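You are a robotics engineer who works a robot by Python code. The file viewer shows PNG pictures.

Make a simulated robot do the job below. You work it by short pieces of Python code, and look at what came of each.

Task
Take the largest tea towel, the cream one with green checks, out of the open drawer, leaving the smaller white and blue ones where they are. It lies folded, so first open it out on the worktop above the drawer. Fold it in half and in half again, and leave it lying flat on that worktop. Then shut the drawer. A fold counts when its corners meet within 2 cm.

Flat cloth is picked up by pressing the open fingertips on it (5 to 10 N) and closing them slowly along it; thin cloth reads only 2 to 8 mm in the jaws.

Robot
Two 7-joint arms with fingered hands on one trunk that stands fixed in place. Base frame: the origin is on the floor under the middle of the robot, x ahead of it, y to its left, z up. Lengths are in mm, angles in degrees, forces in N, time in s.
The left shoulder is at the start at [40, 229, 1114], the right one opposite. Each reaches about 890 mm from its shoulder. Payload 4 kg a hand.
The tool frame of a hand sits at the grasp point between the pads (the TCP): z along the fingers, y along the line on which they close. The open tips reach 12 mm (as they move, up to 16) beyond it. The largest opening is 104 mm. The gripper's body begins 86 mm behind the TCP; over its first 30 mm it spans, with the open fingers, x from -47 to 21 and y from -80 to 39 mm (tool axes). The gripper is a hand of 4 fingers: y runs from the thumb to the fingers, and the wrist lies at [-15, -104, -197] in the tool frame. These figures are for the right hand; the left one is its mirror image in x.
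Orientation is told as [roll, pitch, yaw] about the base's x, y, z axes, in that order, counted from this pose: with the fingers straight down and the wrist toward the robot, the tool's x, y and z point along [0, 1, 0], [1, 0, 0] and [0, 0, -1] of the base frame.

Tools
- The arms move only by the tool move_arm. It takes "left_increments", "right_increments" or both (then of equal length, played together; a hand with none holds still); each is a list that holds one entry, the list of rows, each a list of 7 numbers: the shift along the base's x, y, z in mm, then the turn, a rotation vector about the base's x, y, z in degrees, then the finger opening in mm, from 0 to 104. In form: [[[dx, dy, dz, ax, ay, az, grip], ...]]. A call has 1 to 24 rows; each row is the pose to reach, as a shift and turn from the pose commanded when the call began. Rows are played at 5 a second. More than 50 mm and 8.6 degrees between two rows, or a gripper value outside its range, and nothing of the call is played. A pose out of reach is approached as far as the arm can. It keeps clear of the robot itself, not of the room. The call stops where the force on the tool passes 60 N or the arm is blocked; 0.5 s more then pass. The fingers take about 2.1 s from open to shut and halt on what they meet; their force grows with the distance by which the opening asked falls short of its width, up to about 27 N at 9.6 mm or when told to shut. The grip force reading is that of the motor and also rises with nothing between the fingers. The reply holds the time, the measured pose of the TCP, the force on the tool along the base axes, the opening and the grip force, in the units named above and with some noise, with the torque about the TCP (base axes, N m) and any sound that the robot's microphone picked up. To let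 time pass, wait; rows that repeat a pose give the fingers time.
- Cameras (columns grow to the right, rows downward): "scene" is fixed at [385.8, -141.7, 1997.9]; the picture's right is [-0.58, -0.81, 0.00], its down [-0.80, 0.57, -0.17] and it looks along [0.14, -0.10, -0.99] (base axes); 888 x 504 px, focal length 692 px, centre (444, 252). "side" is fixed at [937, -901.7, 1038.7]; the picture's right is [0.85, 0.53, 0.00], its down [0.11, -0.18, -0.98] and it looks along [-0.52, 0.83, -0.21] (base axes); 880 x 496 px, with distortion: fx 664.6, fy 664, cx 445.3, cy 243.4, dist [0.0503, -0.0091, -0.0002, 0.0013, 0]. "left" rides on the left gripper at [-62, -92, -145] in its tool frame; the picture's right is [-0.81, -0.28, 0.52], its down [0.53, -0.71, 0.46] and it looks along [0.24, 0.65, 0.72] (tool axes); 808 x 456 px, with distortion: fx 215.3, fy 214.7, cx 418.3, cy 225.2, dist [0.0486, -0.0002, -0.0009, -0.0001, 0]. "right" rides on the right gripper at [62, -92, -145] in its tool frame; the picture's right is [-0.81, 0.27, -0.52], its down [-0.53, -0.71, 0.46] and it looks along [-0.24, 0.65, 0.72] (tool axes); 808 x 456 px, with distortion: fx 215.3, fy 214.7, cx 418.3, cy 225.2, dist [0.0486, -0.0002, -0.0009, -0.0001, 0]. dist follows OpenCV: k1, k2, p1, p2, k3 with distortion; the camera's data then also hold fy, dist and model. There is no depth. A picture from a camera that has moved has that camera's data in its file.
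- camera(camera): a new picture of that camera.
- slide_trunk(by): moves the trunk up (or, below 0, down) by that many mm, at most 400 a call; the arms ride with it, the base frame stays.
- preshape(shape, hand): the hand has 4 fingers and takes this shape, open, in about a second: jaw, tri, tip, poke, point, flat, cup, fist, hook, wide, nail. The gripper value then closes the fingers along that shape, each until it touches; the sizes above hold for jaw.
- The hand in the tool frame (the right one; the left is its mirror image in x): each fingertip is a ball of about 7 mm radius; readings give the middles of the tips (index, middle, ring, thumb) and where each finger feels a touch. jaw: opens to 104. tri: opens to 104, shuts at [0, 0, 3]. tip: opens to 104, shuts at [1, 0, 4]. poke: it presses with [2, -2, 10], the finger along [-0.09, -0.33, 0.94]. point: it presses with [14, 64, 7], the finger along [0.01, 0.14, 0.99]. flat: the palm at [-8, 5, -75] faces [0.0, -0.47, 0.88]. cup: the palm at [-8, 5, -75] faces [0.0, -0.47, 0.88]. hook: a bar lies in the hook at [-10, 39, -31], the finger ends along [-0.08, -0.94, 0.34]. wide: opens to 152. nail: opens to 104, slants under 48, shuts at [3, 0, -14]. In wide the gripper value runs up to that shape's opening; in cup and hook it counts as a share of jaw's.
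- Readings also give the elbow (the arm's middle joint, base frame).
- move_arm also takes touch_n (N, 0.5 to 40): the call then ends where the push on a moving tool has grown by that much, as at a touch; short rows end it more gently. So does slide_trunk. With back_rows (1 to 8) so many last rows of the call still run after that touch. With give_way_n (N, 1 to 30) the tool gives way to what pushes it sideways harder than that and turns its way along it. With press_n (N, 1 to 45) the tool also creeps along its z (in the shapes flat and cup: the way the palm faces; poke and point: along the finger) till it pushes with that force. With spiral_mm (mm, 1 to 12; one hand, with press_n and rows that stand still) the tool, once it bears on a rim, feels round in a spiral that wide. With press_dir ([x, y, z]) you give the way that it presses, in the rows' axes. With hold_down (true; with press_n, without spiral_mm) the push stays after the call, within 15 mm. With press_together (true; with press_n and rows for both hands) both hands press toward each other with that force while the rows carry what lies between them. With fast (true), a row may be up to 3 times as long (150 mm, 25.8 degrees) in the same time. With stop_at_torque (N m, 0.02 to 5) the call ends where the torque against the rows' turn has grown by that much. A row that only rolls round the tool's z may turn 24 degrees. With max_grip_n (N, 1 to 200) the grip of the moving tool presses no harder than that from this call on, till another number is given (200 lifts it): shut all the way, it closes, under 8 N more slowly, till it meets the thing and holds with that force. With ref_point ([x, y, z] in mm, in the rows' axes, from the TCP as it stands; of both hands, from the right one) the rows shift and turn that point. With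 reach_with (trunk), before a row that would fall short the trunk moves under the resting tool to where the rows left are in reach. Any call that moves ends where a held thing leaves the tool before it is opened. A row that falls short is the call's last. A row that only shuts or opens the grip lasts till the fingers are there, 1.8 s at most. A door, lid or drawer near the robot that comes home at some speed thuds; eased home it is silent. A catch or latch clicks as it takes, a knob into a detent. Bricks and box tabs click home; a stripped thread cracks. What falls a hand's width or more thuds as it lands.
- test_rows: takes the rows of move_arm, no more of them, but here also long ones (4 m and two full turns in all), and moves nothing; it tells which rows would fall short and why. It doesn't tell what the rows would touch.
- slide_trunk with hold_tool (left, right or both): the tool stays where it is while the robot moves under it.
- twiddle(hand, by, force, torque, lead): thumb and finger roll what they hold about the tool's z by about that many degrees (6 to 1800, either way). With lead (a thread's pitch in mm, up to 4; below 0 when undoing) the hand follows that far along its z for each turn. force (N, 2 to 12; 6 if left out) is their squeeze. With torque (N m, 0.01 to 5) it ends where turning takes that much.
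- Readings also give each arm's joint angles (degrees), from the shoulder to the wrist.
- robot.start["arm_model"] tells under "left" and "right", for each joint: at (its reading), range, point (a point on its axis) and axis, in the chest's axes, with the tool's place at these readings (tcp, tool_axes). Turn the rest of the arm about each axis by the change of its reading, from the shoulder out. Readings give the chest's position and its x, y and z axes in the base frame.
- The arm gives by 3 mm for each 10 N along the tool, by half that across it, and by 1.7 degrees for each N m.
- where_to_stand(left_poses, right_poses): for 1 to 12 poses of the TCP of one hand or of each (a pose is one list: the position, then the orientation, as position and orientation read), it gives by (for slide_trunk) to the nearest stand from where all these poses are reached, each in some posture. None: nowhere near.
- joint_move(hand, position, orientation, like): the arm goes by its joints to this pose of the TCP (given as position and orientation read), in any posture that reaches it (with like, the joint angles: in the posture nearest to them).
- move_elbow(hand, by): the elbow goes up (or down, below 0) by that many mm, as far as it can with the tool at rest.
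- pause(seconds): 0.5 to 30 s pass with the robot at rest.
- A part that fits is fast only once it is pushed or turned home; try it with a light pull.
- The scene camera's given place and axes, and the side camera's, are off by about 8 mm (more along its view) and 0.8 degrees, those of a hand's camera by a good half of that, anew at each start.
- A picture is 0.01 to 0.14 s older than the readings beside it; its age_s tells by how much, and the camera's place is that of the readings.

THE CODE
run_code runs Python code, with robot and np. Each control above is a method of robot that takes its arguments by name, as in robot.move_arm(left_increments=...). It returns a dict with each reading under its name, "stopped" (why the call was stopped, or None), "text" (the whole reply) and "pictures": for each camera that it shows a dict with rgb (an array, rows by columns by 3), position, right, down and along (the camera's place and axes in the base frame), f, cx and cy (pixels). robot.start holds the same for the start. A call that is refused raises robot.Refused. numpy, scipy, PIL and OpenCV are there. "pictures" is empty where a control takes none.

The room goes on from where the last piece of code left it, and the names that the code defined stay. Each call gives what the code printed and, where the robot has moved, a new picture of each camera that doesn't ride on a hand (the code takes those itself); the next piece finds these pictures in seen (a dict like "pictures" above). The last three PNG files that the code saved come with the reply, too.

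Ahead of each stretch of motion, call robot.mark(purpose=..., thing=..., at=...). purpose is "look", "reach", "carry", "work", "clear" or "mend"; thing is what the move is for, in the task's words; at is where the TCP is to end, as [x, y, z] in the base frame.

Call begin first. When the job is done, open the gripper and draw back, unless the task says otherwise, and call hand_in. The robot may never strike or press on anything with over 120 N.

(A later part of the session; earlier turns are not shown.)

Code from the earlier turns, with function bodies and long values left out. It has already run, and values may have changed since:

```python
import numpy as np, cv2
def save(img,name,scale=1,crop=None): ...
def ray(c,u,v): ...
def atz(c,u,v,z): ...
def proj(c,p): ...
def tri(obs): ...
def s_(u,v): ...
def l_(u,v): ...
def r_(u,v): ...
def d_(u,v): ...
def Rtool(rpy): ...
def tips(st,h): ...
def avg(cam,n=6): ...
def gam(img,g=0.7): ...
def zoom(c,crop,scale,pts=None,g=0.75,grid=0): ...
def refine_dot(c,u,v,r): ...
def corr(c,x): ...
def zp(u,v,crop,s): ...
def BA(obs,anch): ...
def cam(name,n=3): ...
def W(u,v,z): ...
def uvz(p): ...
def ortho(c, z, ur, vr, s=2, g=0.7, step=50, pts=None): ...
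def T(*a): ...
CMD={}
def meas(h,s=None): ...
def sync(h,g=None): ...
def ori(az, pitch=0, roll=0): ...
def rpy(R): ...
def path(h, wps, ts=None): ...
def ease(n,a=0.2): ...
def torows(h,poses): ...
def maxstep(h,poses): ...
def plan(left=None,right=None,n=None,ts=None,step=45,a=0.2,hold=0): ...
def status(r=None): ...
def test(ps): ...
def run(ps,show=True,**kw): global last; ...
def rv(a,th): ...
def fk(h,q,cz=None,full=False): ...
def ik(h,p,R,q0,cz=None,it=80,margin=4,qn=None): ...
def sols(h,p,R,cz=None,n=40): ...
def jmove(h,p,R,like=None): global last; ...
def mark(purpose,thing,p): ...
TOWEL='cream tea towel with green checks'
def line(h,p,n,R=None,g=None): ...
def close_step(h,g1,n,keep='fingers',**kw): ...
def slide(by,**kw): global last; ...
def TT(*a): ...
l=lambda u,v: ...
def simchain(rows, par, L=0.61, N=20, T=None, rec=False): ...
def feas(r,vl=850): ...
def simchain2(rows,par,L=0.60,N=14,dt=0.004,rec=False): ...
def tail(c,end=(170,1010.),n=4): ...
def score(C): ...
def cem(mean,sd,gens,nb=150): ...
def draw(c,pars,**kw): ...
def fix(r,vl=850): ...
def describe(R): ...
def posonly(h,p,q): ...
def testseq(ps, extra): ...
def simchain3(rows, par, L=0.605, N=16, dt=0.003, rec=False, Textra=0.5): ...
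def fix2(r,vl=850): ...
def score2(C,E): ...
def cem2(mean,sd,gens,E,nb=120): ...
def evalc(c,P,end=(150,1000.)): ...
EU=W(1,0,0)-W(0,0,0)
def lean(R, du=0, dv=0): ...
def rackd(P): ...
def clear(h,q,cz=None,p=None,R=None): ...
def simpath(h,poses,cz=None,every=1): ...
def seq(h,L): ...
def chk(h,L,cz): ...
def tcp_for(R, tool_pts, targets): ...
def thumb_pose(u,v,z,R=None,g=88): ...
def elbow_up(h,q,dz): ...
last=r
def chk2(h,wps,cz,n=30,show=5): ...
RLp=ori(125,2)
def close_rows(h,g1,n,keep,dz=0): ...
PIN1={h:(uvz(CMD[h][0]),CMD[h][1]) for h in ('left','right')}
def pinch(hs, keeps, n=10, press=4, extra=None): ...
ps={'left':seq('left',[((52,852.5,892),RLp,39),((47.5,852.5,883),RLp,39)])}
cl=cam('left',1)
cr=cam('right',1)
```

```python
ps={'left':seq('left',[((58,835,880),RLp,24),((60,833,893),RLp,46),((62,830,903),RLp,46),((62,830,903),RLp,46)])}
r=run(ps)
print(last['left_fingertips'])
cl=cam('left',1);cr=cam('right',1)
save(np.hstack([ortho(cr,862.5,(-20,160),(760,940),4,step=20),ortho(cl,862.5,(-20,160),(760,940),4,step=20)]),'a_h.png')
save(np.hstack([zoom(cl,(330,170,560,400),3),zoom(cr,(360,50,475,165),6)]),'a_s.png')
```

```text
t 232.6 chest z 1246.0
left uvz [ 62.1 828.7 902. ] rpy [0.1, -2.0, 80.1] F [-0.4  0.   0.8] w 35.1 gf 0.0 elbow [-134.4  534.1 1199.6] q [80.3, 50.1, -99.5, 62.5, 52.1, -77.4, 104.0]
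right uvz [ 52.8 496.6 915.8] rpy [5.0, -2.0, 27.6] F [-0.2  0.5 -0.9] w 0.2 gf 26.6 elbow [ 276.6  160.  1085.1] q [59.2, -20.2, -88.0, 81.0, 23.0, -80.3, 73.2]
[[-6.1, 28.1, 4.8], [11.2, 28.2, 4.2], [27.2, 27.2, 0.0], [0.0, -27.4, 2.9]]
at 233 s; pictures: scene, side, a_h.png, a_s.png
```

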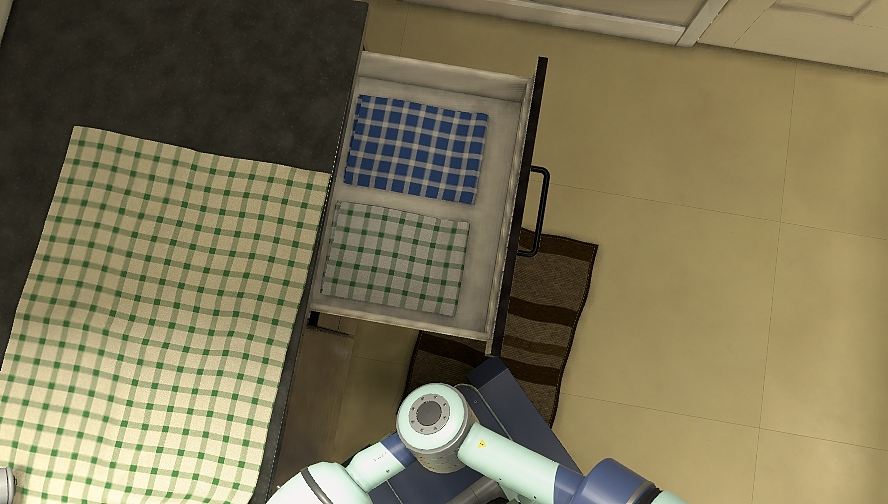

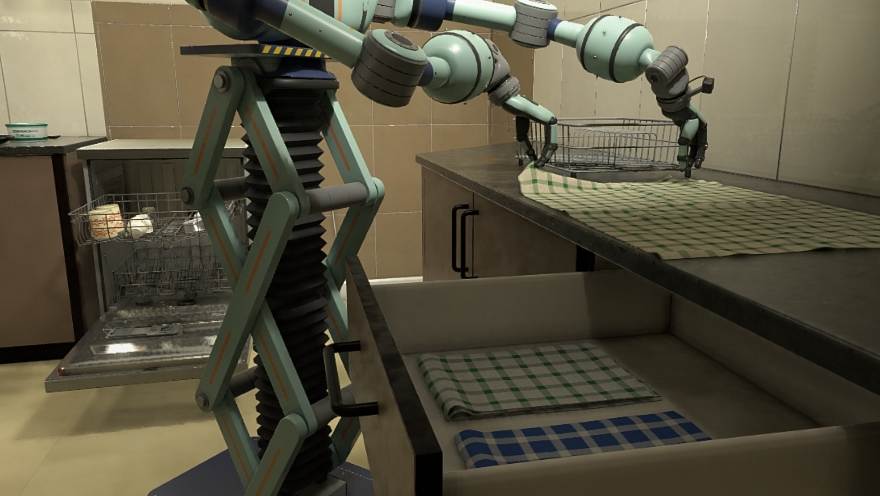

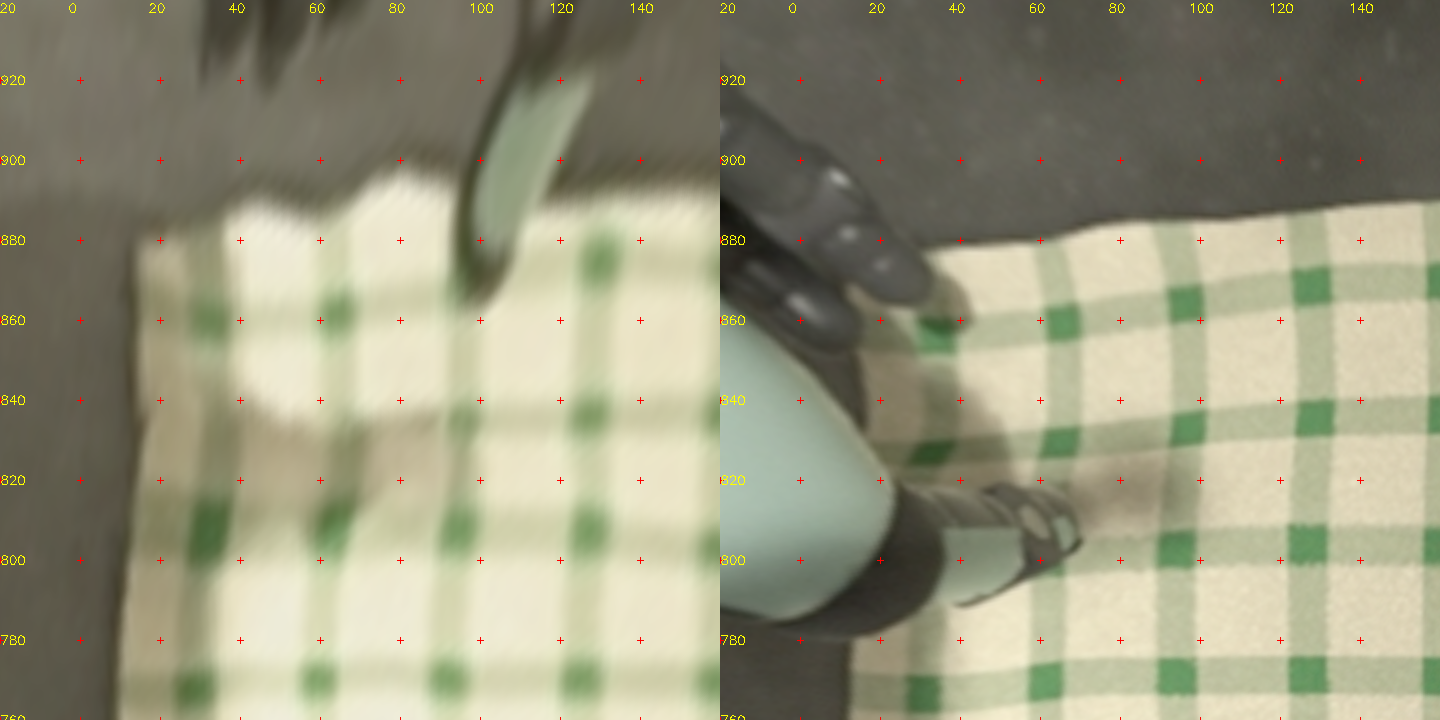

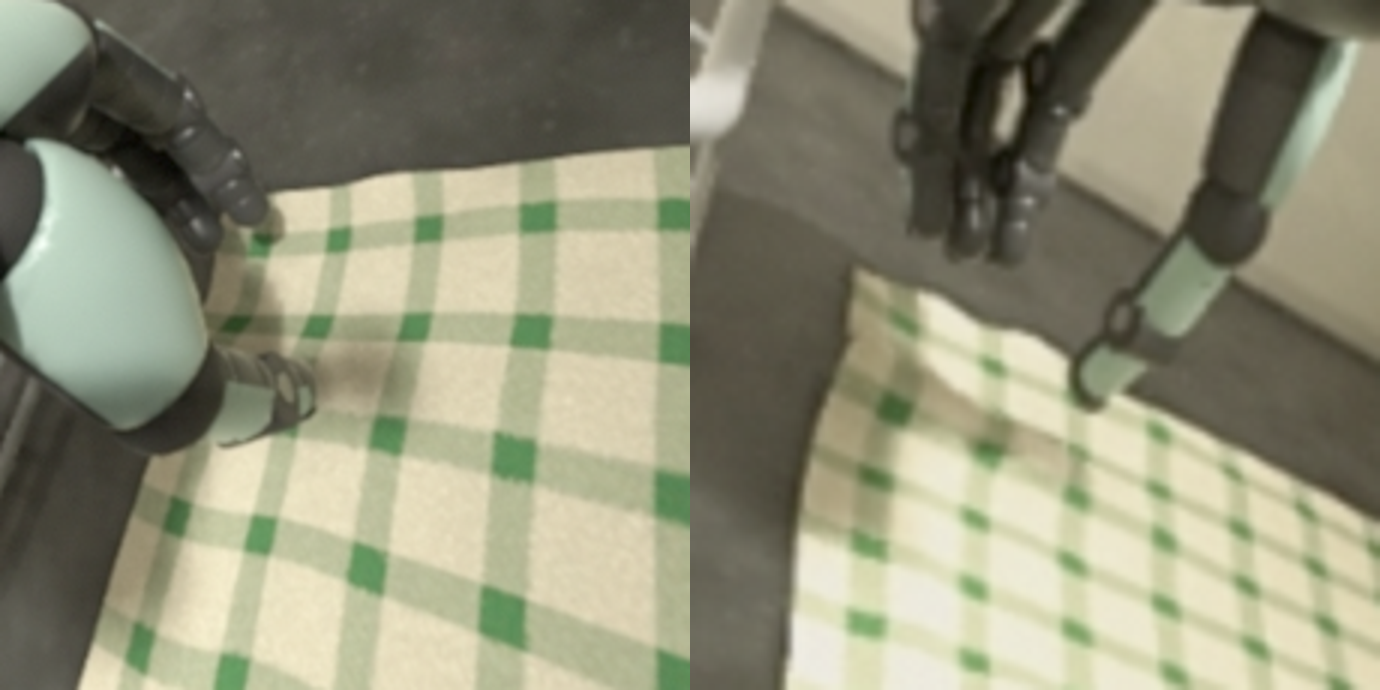

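```python
RLp=ori(125,3)
ps={'left':seq('left',[((54,834,892),RLp,45),((49,838,883),RLp,45)]),'right':seq('right',[((62,503,913),CMD['right'][1],0),((72,510,910),CMD['right'][1],0)])}
r=run(ps,show=False)
r=run(plan(left=[((49,838,869),None,45)],n=3,a=0.01),touch_n=3)
CMD['left'][2]=45
print([uvz(t).round(1) for t in tips(last,'left')])
r=run({'left':[tuple(CMD['left'])]*2},press_n=6,press_dir=[0,0,-1]);CMD['left'][2]=45
print([uvz(t).round(1) for t in tips(last,'left')])
PIN1['left']=(uvz(CMD['left'][0]),CMD['left'][1])
LL_=[(p+EU*12*(i+1)/12,R_,g) for i,(p,R_,g) in enumerate(close_rows('left',0,12,'fingers'))]
r=run({'left':LL_[:7]},press_n=6,press_dir=[0,0,-1])
print(last['left_fingertips'])
cl=cam('left',1);cr=cam('right',1)
save(np.hstack([zoom(cl,(330,170,560,400),3),zoom(cr,(360,50,475,165),6)]),'a_h.png')
```

```text
STOPPED stopped in row 3 (left hand): the force on the tool changed by as much as was asked; the commanded pose now lies on the row's line, as far along as the tool got
t 234.8 chest z 1246.0
left uvz [ 49.2 837.6 873.4] rpy [0.1, -2.9, 80.1] F [ 0.7 -0.3 -0.8] w 45.6 gf 0.2 elbow [-132.6  531.4 1186.1] q [76.9, 49.2, -99.4, 58.8, 50.6, -73.7, 104.2]
right uvz [ 71.9 509.3 910.7] rpy [5.0, -2.0, 27.6] F [ 0.3 -0.1 -0.2] w 0.2 gf 27.0 elbow [ 284.   156.9 1089. ] q [59.5, -19.4, -86.9, 78.0, 23.7, -77.2, 70.7]
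[array([ 36.8, 865.9, 871.1]), array([ 22.2, 855.3, 870.3]), array([  9.6, 846.8, 874.3]), array([ 66.1, 812.1, 869. ])]
t 235.3 chest z 1246.1
left uvz [ 49.7 837.7 873.2] rpy [0.2, -3.0, 80.2] F [-0.5  0.1  3.9] w 45.6 gf 0.1 elbow [-130.8  531.5 1182.1] q [76.8, 49.1, -99.4, 58.5, 50.5, -73.5, 104.2]
right uvz [ 71.9 508.9 911. ] rpy [5.0, -2.0, 27.6] F [ 1.4 -0.1 -0.1] w 0.2 gf 27.5 elbow [ 284.   156.9 1089. ] q [59.5, -19.4, -86.9, 78.0, 23.7, -77.2, 70.7]
[array([ 37.2, 865.9, 871. ]), array([ 22.7, 855.3, 870.2]), array([ 10.1, 846.8, 874.2]), array([ 65.8, 811.9, 868.4])]

STOPPED stopped in row 7 (left hand): the held thing left the tool; the commanded pose is now the measured one
t 237.6 chest z 1245.7
left uvz [ 48.8 849.6 871.8] rpy [0.1, -3.1, 80.1] F [-0.3 -0.1  5.6] w 16.8 gf 0.2 elbow [-122.   529.  1181.8] q [76.3, 47.4, -98.8, 54.2, 50.9, -71.9, 102.0]
right uvz [ 71.9 508.9 911.1] rpy [4.9, -2.1, 27.6] F [ 0.4 -0.2 -0.3] w 0.2 gf 27.5 elbow [ 284.   156.9 1089. ] q [59.5, -19.4, -86.9, 78.0, 23.7, -77.2, 70.7]
[[-6.4, 17.1, 5.0], [10.7, 16.6, 5.2], [27.2, 16.9, 0.1], [0.3, -14.9, 1.6]]
at 238 s; pictures: scene, side, a_h.png
```

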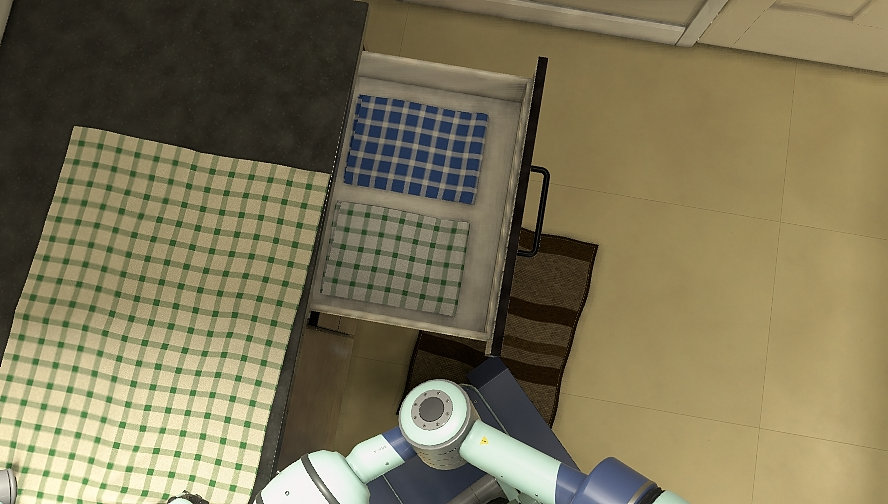

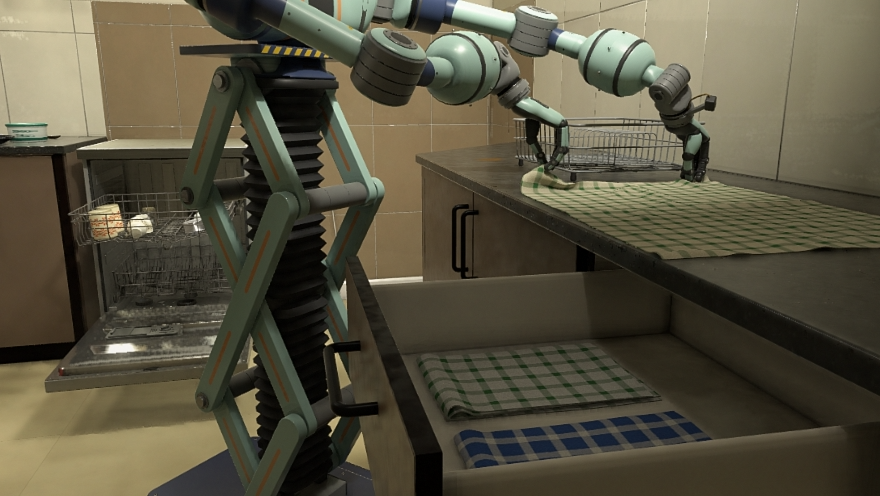

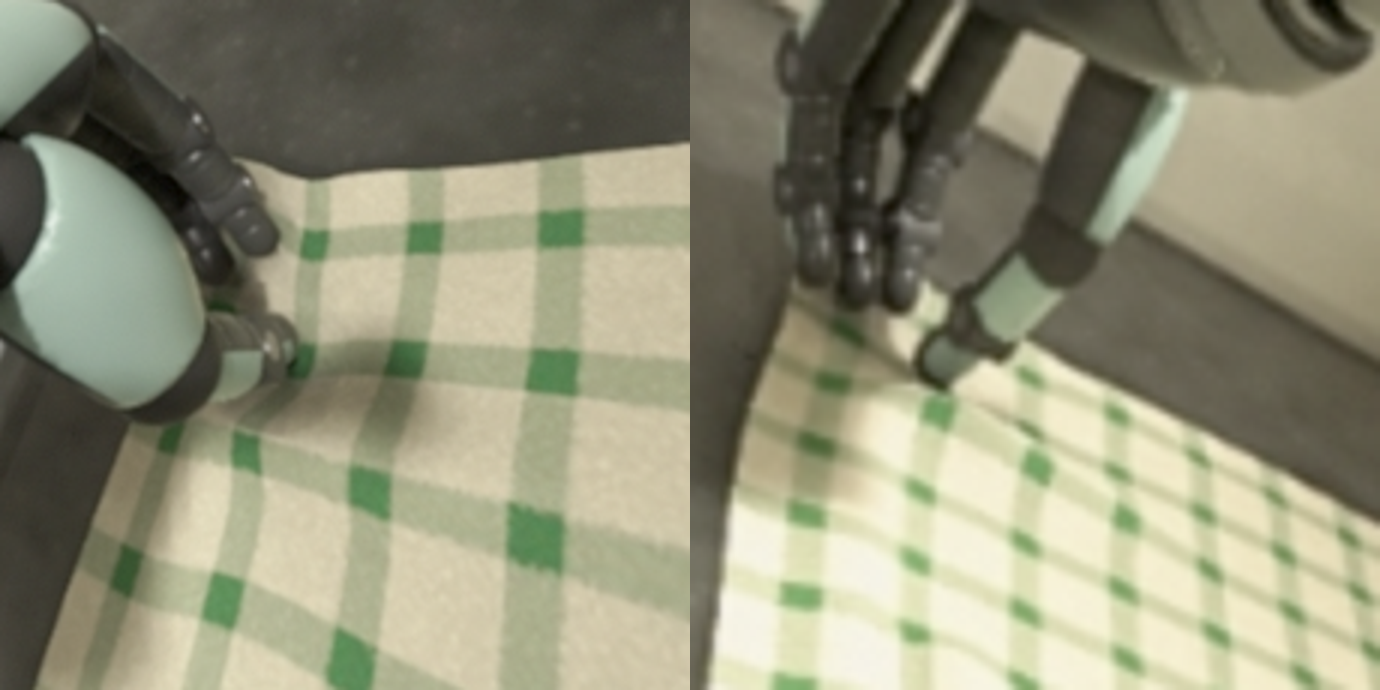

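```python
sync('left',17)
RLp=ori(92,2)
ps=plan(left=[((49,849,884),ori(123,3),26),((50,846,903),RLp,42)],n=6)
r=run(ps)
print(last['left_fingertips'])
cl=cam('left',1);cr=cam('right',1)
save(np.hstack([ortho(cr,862.5,(-20,160),(760,940),4,step=20),ortho(cl,862.5,(-20,160),(760,940),4,step=20)]),'a_h.png')
save(np.hstack([zoom(cl,(330,170,560,400),3),zoom(cr,(360,30,475,145),6)]),'a_s.png')
chk('left',[((42,845,873),RLp)],None)
```

```text
t 240.0 chest z 1246.1
left uvz [ 50.1 844.  900.4] rpy [0.1, -2.1, 47.4] F [0.5 0.2 0.3] w 41.4 gf 0.0 elbow [-198.5  528.8 1201.5] q [78.0, 60.8, -97.2, 70.7, 49.5, -54.9, 77.0]
right uvz [ 71.9 509.4 910.7] rpy [5.0, -2.0, 27.6] F [ 0.4 -0.3 -0.8] w 0.2 gf 27.3 elbow [ 284.   156.9 1089. ] q [59.5, -19.4, -86.9, 78.0, 23.7, -77.2, 70.7]
[[-6.1, 27.5, 4.5], [10.8, 27.5, 4.2], [26.8, 28.4, -0.4], [-0.2, -29.0, 2.8]]
left (42, 845, 873) 0.0 [ 75.  60. -98.  68.  49. -52.  77.] ('h2', 24) ('h5', 12) {'elbow': 168, 'fore1': 130, 'bulb': 48, 'wrist': 52} [-194.  528. 1192.]
at 240 s; pictures: scene, side, a_h.png, a_s.png
```

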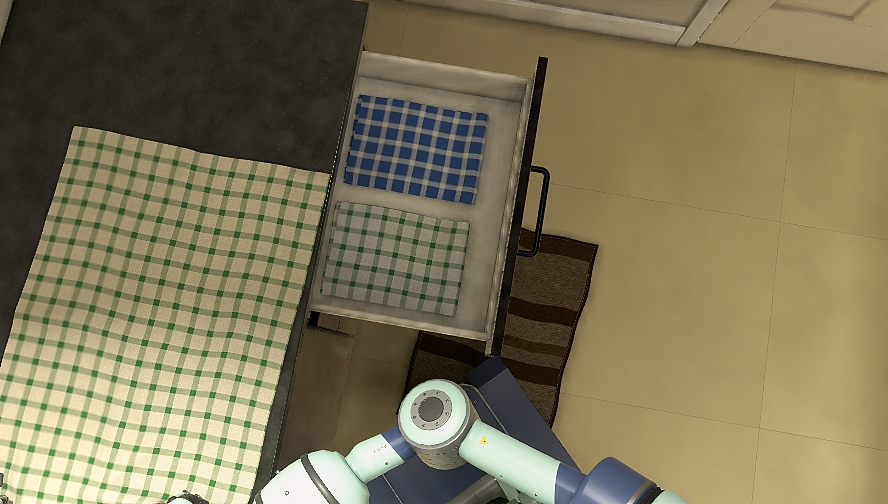

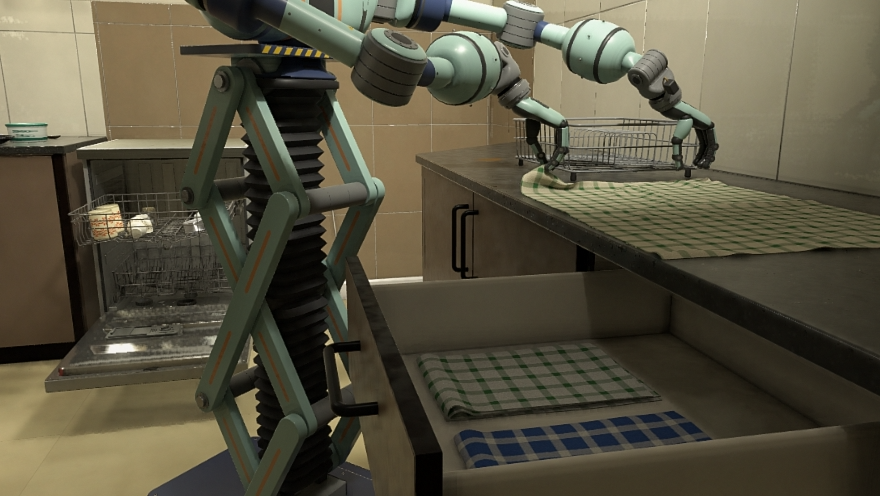

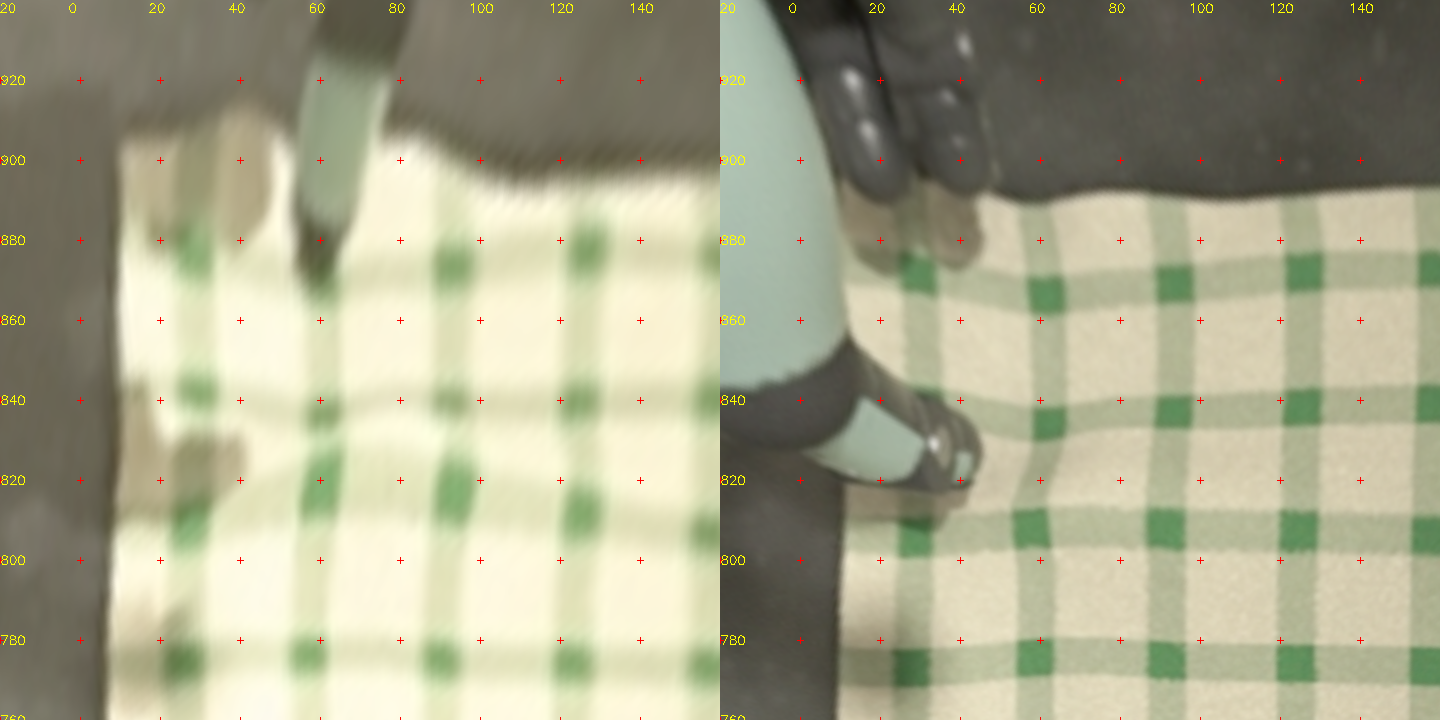

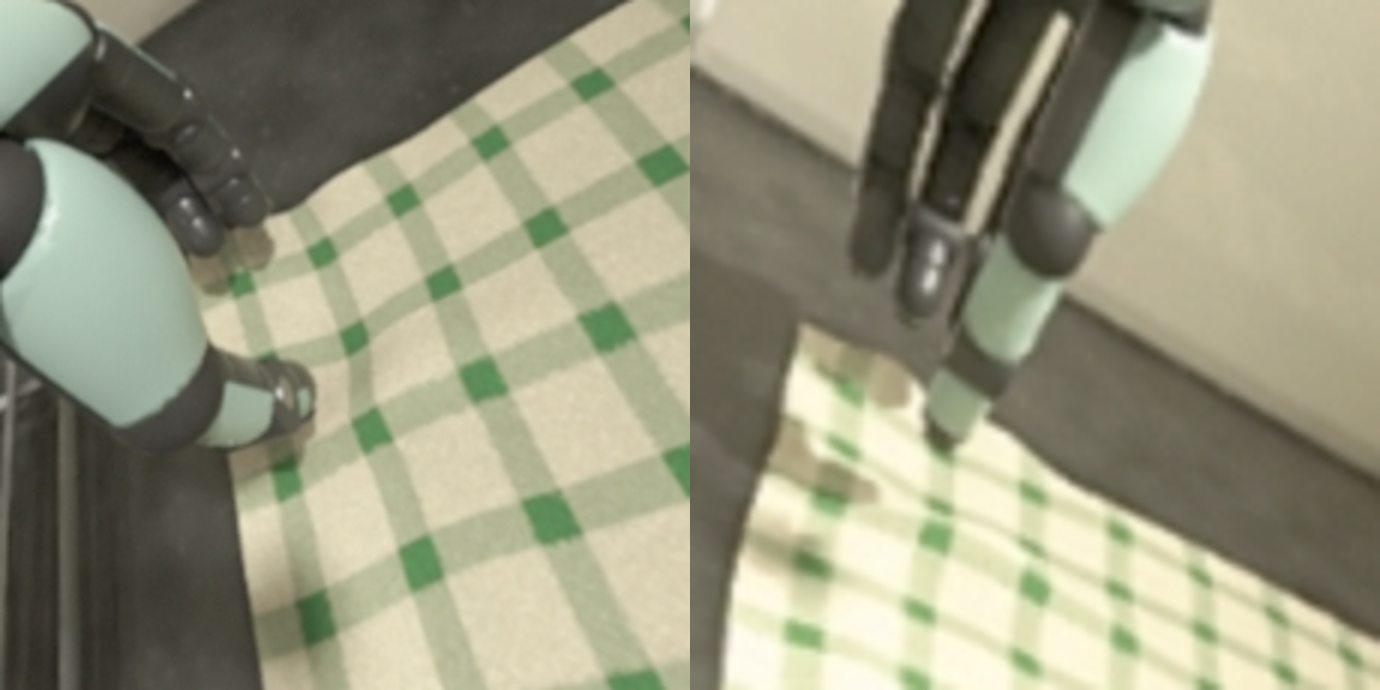

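```python
ps={'left':seq('left',[((44,849,892),RLp,42),((39,852.5,883),RLp,42)])}
r=run(ps,show=False)
r=run(plan(left=[((39,852.5,869),None,42)],n=3,a=0.01),touch_n=3)
CMD['left'][2]=42
print([uvz(t).round(1) for t in tips(last,'left')])
PIN1['left']=(uvz(CMD['left'][0]),CMD['left'][1])
LL_=[(p+EU*8*(i+1)/12,R_,g) for i,(p,R_,g) in enumerate(close_rows('left',0,12,'mid'))]
r=run({'left':[tuple(CMD['left'])]*2+LL_[:8]},press_n=5,press_dir=[0,0,-1])
print(last['left_fingertips'])
cl=cam('left',1);cr=cam('right',1)
save(np.hstack([zoom(cl,(330,170,560,400),3),zoom(cr,(360,50,475,165),6)]),'a_h.png')
```

```text
STOPPED stopped in row 3 (left hand): the force on the tool changed by as much as was asked; the commanded pose now lies on the row's line, as far along as the tool got
t 242.0 chest z 1245.6
left uvz [ 38.  852.1 874.7] rpy [0.1, -1.9, 47.4] F [-0.3 -0.7  0.2] w 42.5 gf 0.1 elbow [-194.6  524.8 1195. ] q [76.2, 59.9, -99.3, 67.0, 50.0, -50.4, 77.4]
right uvz [ 72.1 509.7 910.5] rpy [5.0, -2.0, 27.6] F [-0.1 -0.6  0.5] w 0.2 gf 26.6 elbow [ 284.   156.9 1089. ] q [59.6, -19.4, -86.9, 78.0, 23.7, -77.2, 70.7]
[array([ 43. , 880. , 871.1]), array([ 26.1, 879.3, 871.4]), array([ 10.1, 879.5, 876.1]), array([ 39.3, 823.3, 870.9])]
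t 247.0 chest z 1246.1
left uvz [ 43.5 851.1 871.6] rpy [0.1, -2.2, 47.4] F [-0.1 -0.1  4.8] w 17.1 gf 8.3 elbow [-189.4  529.9 1191.3] q [75.8, 58.9, -98.9, 66.0, 49.8, -50.4, 77.4]
right uvz [ 71.9 509.  911. ] rpy [5.0, -2.0, 27.6] F [-0.5 -0.2 -0.5] w 0.2 gf 27.1 elbow [ 284.   156.9 1089. ] q [59.6, -19.4, -86.9, 78.0, 23.7, -77.2, 70.7]
[[-6.3, 13.8, 3.7], [10.6, 13.8, 4.0], [27.3, 14.2, -0.6], [0.1, -14.5, 1.6]]
at 247 s; pictures: scene, side, a_h.png
```

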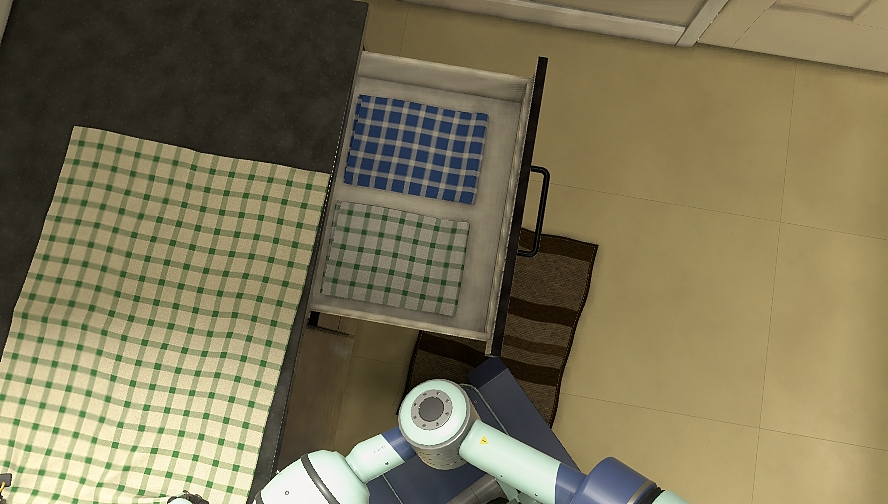

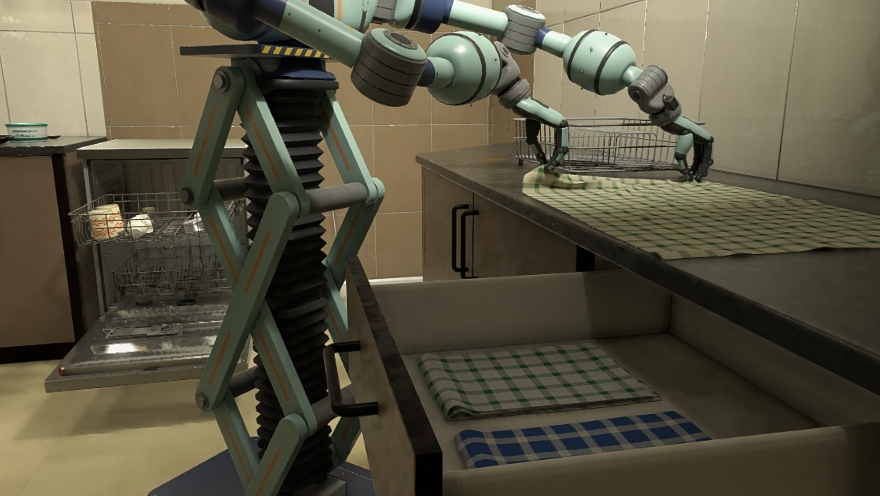

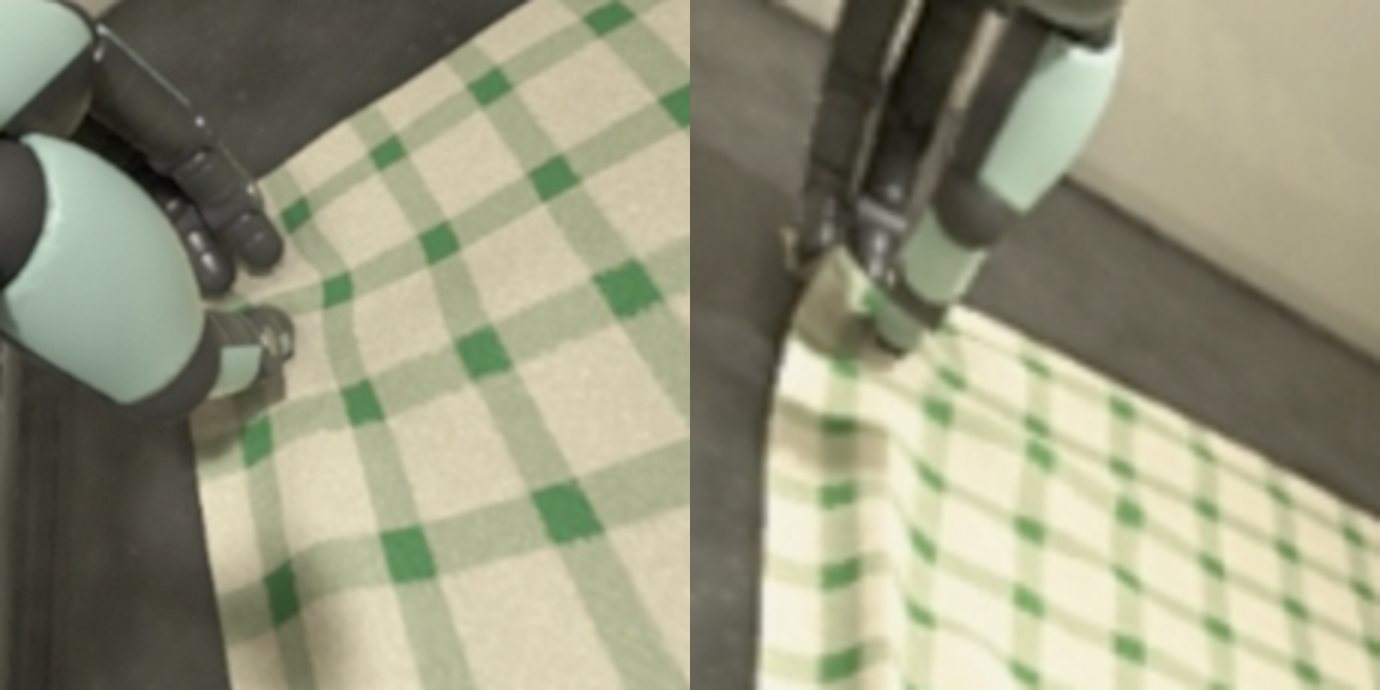

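```python
CMD['left'][2]=14
LL_=close_rows('left',0,5,'fingers')
r=run({'left':LL_+LL_[-1:]},press_n=5,press_dir=[0,0,-1]);CMD['left'][2]=0
print(last['left_fingertips'])
cl=cam('left',1);cr=cam('right',1)
save(np.hstack([zoom(cl,(330,170,560,400),3),zoom(cr,(360,50,475,165),6)]),'a_h.png')
```

```text
STOPPED stopped in row 6 (left hand): the held thing left the tool; the commanded pose is now the measured one
t 250.3 chest z 1246.1
left uvz [ 44.  856.7 872.6] rpy [0.0, -2.2, 47.3] F [0.3 0.7 2.3] w 0.0 gf 0.1 elbow [-186.   527.4 1189.7] q [75.6, 58.2, -98.6, 64.0, 50.5, -49.6, 76.1]
right uvz [ 72.  508.9 911. ] rpy [5.0, -2.0, 27.6] F [-0.6  0.5  0.2] w 0.2 gf 26.7 elbow [ 284.   156.9 1089. ] q [59.6, -19.4, -86.9, 78.0, 23.7, -77.3, 70.7]
[[-6.1, 6.1, 4.4], [11.4, 2.0, 4.2], [28.7, 0.0, 0.0], [-1.2, -2.8, 2.2]]
at 251 s; pictures: scene, side, a_h.png
```

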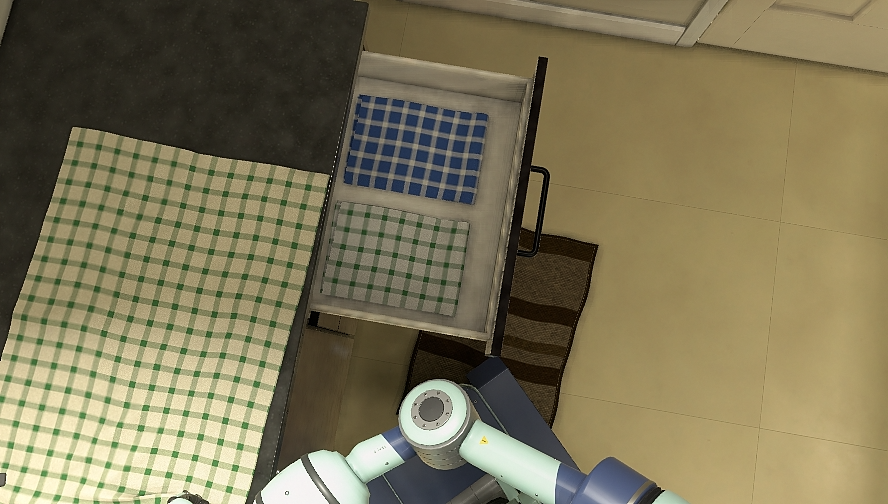

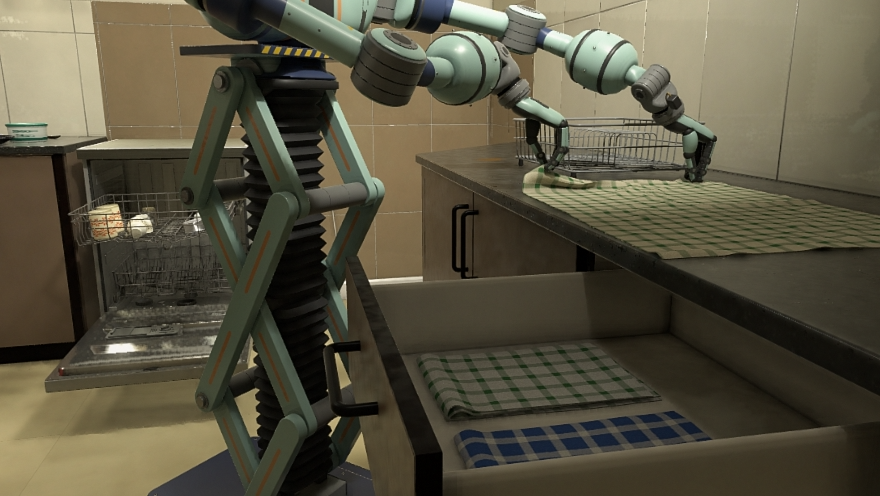

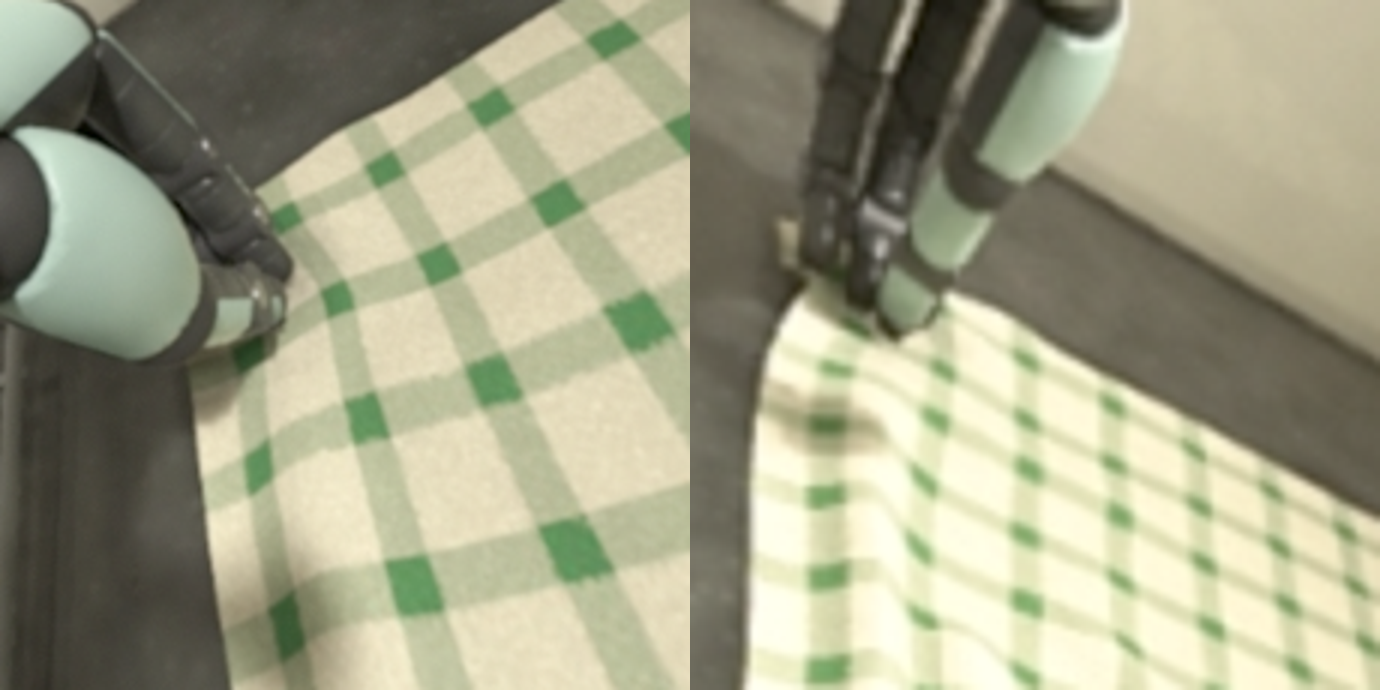

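```python
sync('left',0)
cs=cam('side',8);cr=cam('right',6);cl=cam('left',4)
p,R_=meas('left')[:2]
P=[p+R_@np.array([15,y,z]) for z in (-90,-110,-130) for y in (-40,-60,-80,-100)]
save(zoom(cs,(620,60,740,195),8,pts=P),'a_s.png')
rim=[W(u,v,983) for u in (-40,-30) for v in (700,800,850,900)]
save(np.hstack([zoom(cl,(150,230,450,456),3,pts=rim),zoom(cr,(290,0,440,113),6,pts=rim)]),'a_h.png')
for az in (-20,-10,0,10):
    chk('left',[((55,870,900),ori(45,2)),((45,878,873),ori(az,2))],None)
```

```text
left (55, 870, 900) 0.0 [ 74.  59. -91.  48. 105. -36. -18.] ('h0', 12) ('h5', 39) {'elbow': 165, 'fore1': 138, 'bulb': 66, 'wrist': 58} [-187.  528. 1189.]
left (45, 878, 873) 77.4 [  69.   48.  -70.   21.  121.  -78. -101.] ('wr2', -2) ('h5', 12) {'elbow': 144, 'fore1': 116, 'bulb': 39, 'wrist': 33} [-127.  528. 1166.]
left (55, 870, 900) 0.0 [ 74.  59. -91.  48. 105. -36. -18.] ('h0', 12) ('h5', 39) {'elbow': 165, 'fore1': 138, 'bulb': 66, 'wrist': 58} [-187.  528. 1189.]
left (45, 878, 873) 63.2 [ 68.  48. -69.  21. 122. -73. -94.] ('wr2', -3) ('h5', 12) {'elbow': 141, 'fore1': 111, 'bulb': 37, 'wrist': 31} [-129.  527. 1162.]
left (55, 870, 900) 0.0 [ 74.  59. -91.  48. 105. -36. -18.] ('h0', 12) ('h5', 39) {'elbow': 165, 'fore1': 138, 'bulb': 66, 'wrist': 58} [-187.  528. 1189.]
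left (45, 878, 873) 48.3 [ 67.  48. -69.  21. 122. -67. -86.] ('wr2', -4) ('h5', 12) {'elbow': 138, 'fore1': 107, 'bulb': 35, 'wrist': 30} [-131.  526. 1159.]
left (55, 870, 900) 0.0 [ 74.  59. -91.  48. 105. -36. -18.] ('h0', 12) ('h5', 39) {'elbow': 165, 'fore1': 138, 'bulb': 66, 'wrist': 58} [-187.  528. 1189.]
left (45, 878, 873) 33.9 [ 70.  41. -69.   6. 122. -66. -85.] ('wr2', -4) ('h5', 12) {'elbow': 141, 'fore1': 106, 'bulb': 35, 'wrist': 30} [ -88.  524. 1161.]
at 251 s; pictures: a_s.png, a_h.png
```

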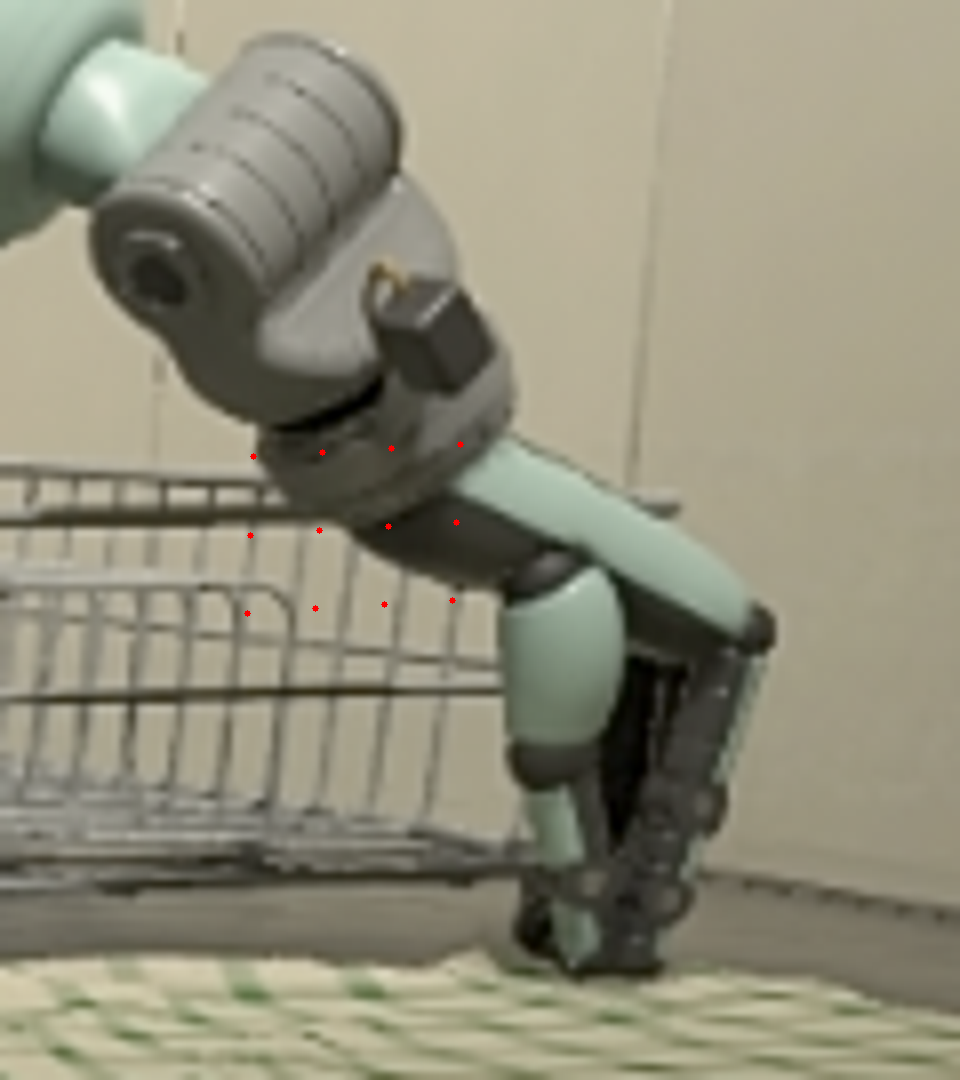

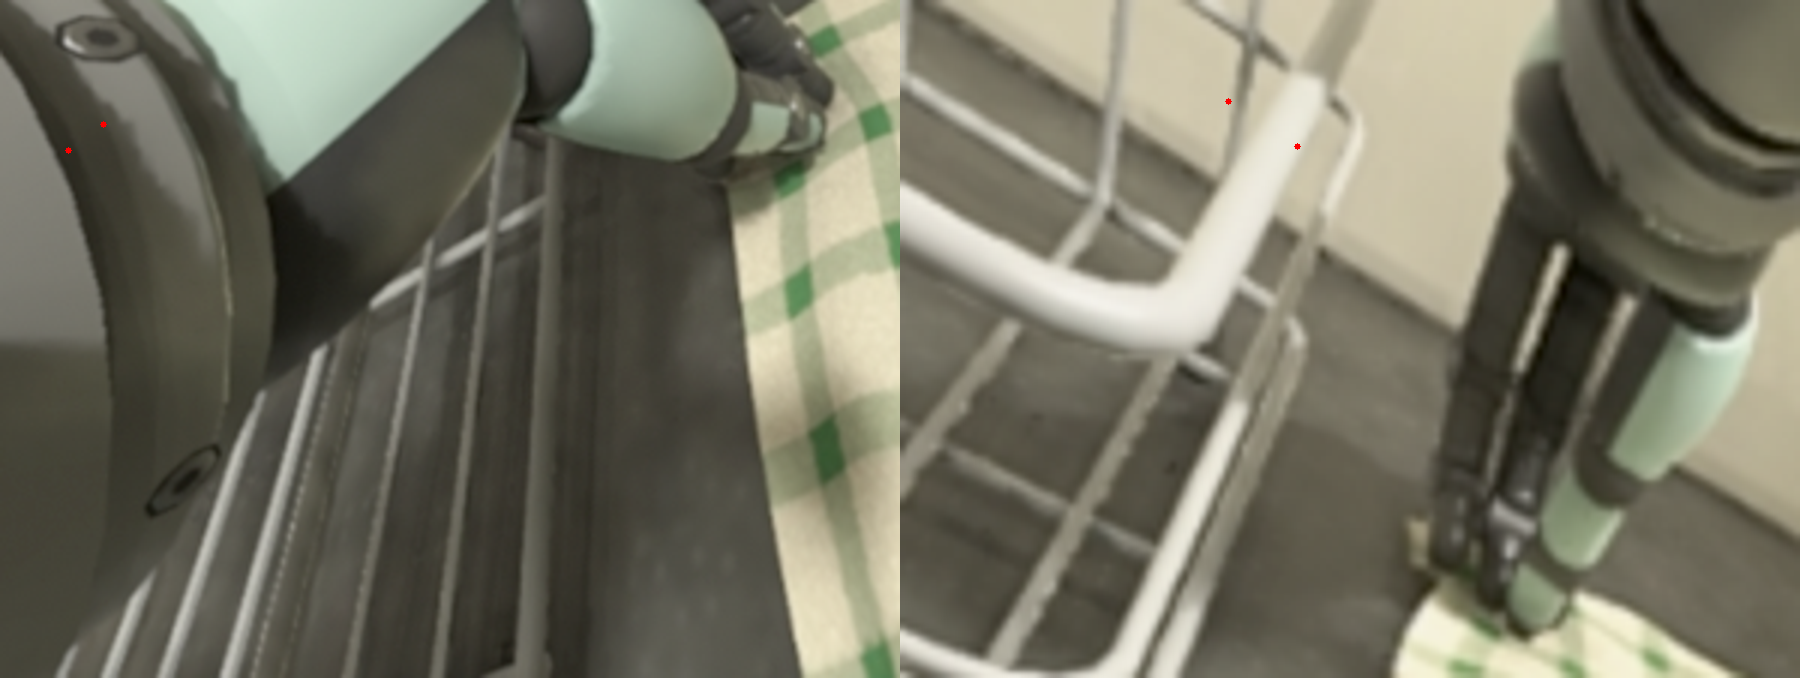

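```python
RLp=ori(55,3,8)
ps=plan(left=[((45,856,884),ori(90,2),20),((52,852,905),RLp,48)],n=7)
test(ps);simpath('left',ps['left']+[(W(38,852,873),RLp,48)],every=3)
r=run(ps)
print(last['left_fingertips'])
cl=cam('left',1);cr=cam('right',1)
save(np.hstack([ortho(cr,862.5,(-20,160),(760,940),4,step=20),ortho(cl,862.5,(-20,160),(760,940),4,step=20)]),'a_h.png')
save(np.hstack([zoom(cl,(330,170,560,400),3),zoom(cr,(300,0,450,150),4.6)]),'a_s.png')
```

```text
7 rows: every row is in reach
left fingertips at the last pose, as now bent (base frame): [[644.0, 565.0, 898.0], [636.0, 580.0, 901.0], [632.0, 595.0, 907.0], [635.0, 569.0, 899.0]]
0 [ 45. 856. 886.] 0.0 [ 77.  59. -98.  65.  53. -50.  71.] ('h0', 27) ('h5', 25) {'elbow': 172, 'fore1': 138, 'bulb': 59, 'wrist': 61} [-189.  529. 1197.]
3 [ 50. 853. 902.] 0.0 [  79.   62. -100.   68.   57.  -42.   50.] ('h0', 21) ('h5', 44) {'elbow': 182, 'fore1': 149, 'bulb': 72, 'wrist': 66} [-207.  526. 1207.]
6 [ 52. 852. 905.] 0.0 [  80.   64. -100.   67.   67.  -35.   28.] ('h0', 22) ('h5', 49) {'elbow': 186, 'fore1': 153, 'bulb': 75, 'wrist': 65} [-214.  525. 1210.]
7 [ 38. 852. 873.] 0.0 [  76.   63. -101.   65.   67.  -30.   28.] ('h0', 0) ('h5', 17) {'elbow': 175, 'fore1': 135, 'bulb': 50, 'wrist': 31} [-214.  524. 1198.]
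t 252.5 chest z 1246.1
left uvz [ 51.5 853.  903.1] rpy [7.7, -3.2, 9.6] F [ 0.8 -0.6 -0.8] w 31.0 gf 0.0 elbow [-221.5  524.3 1202.8] q [77.9, 64.3, -97.7, 67.9, 65.6, -34.5, 28.1]
right uvz [ 71.9 509.4 910.7] rpy [5.0, -2.0, 27.6] F [ 0.1 -0.9 -0.4] w 0.2 gf 27.0 elbow [ 284.   156.9 1089. ] q [59.6, -19.4, -86.9, 78.0, 23.7, -77.3, 70.7]
[[-6.4, 24.5, 3.4], [11.3, 24.2, 4.4], [28.2, 25.4, 0.1], [-0.2, -24.2, 2.9]]
at 253 s; pictures: scene, side, a_h.png, a_s.png
```

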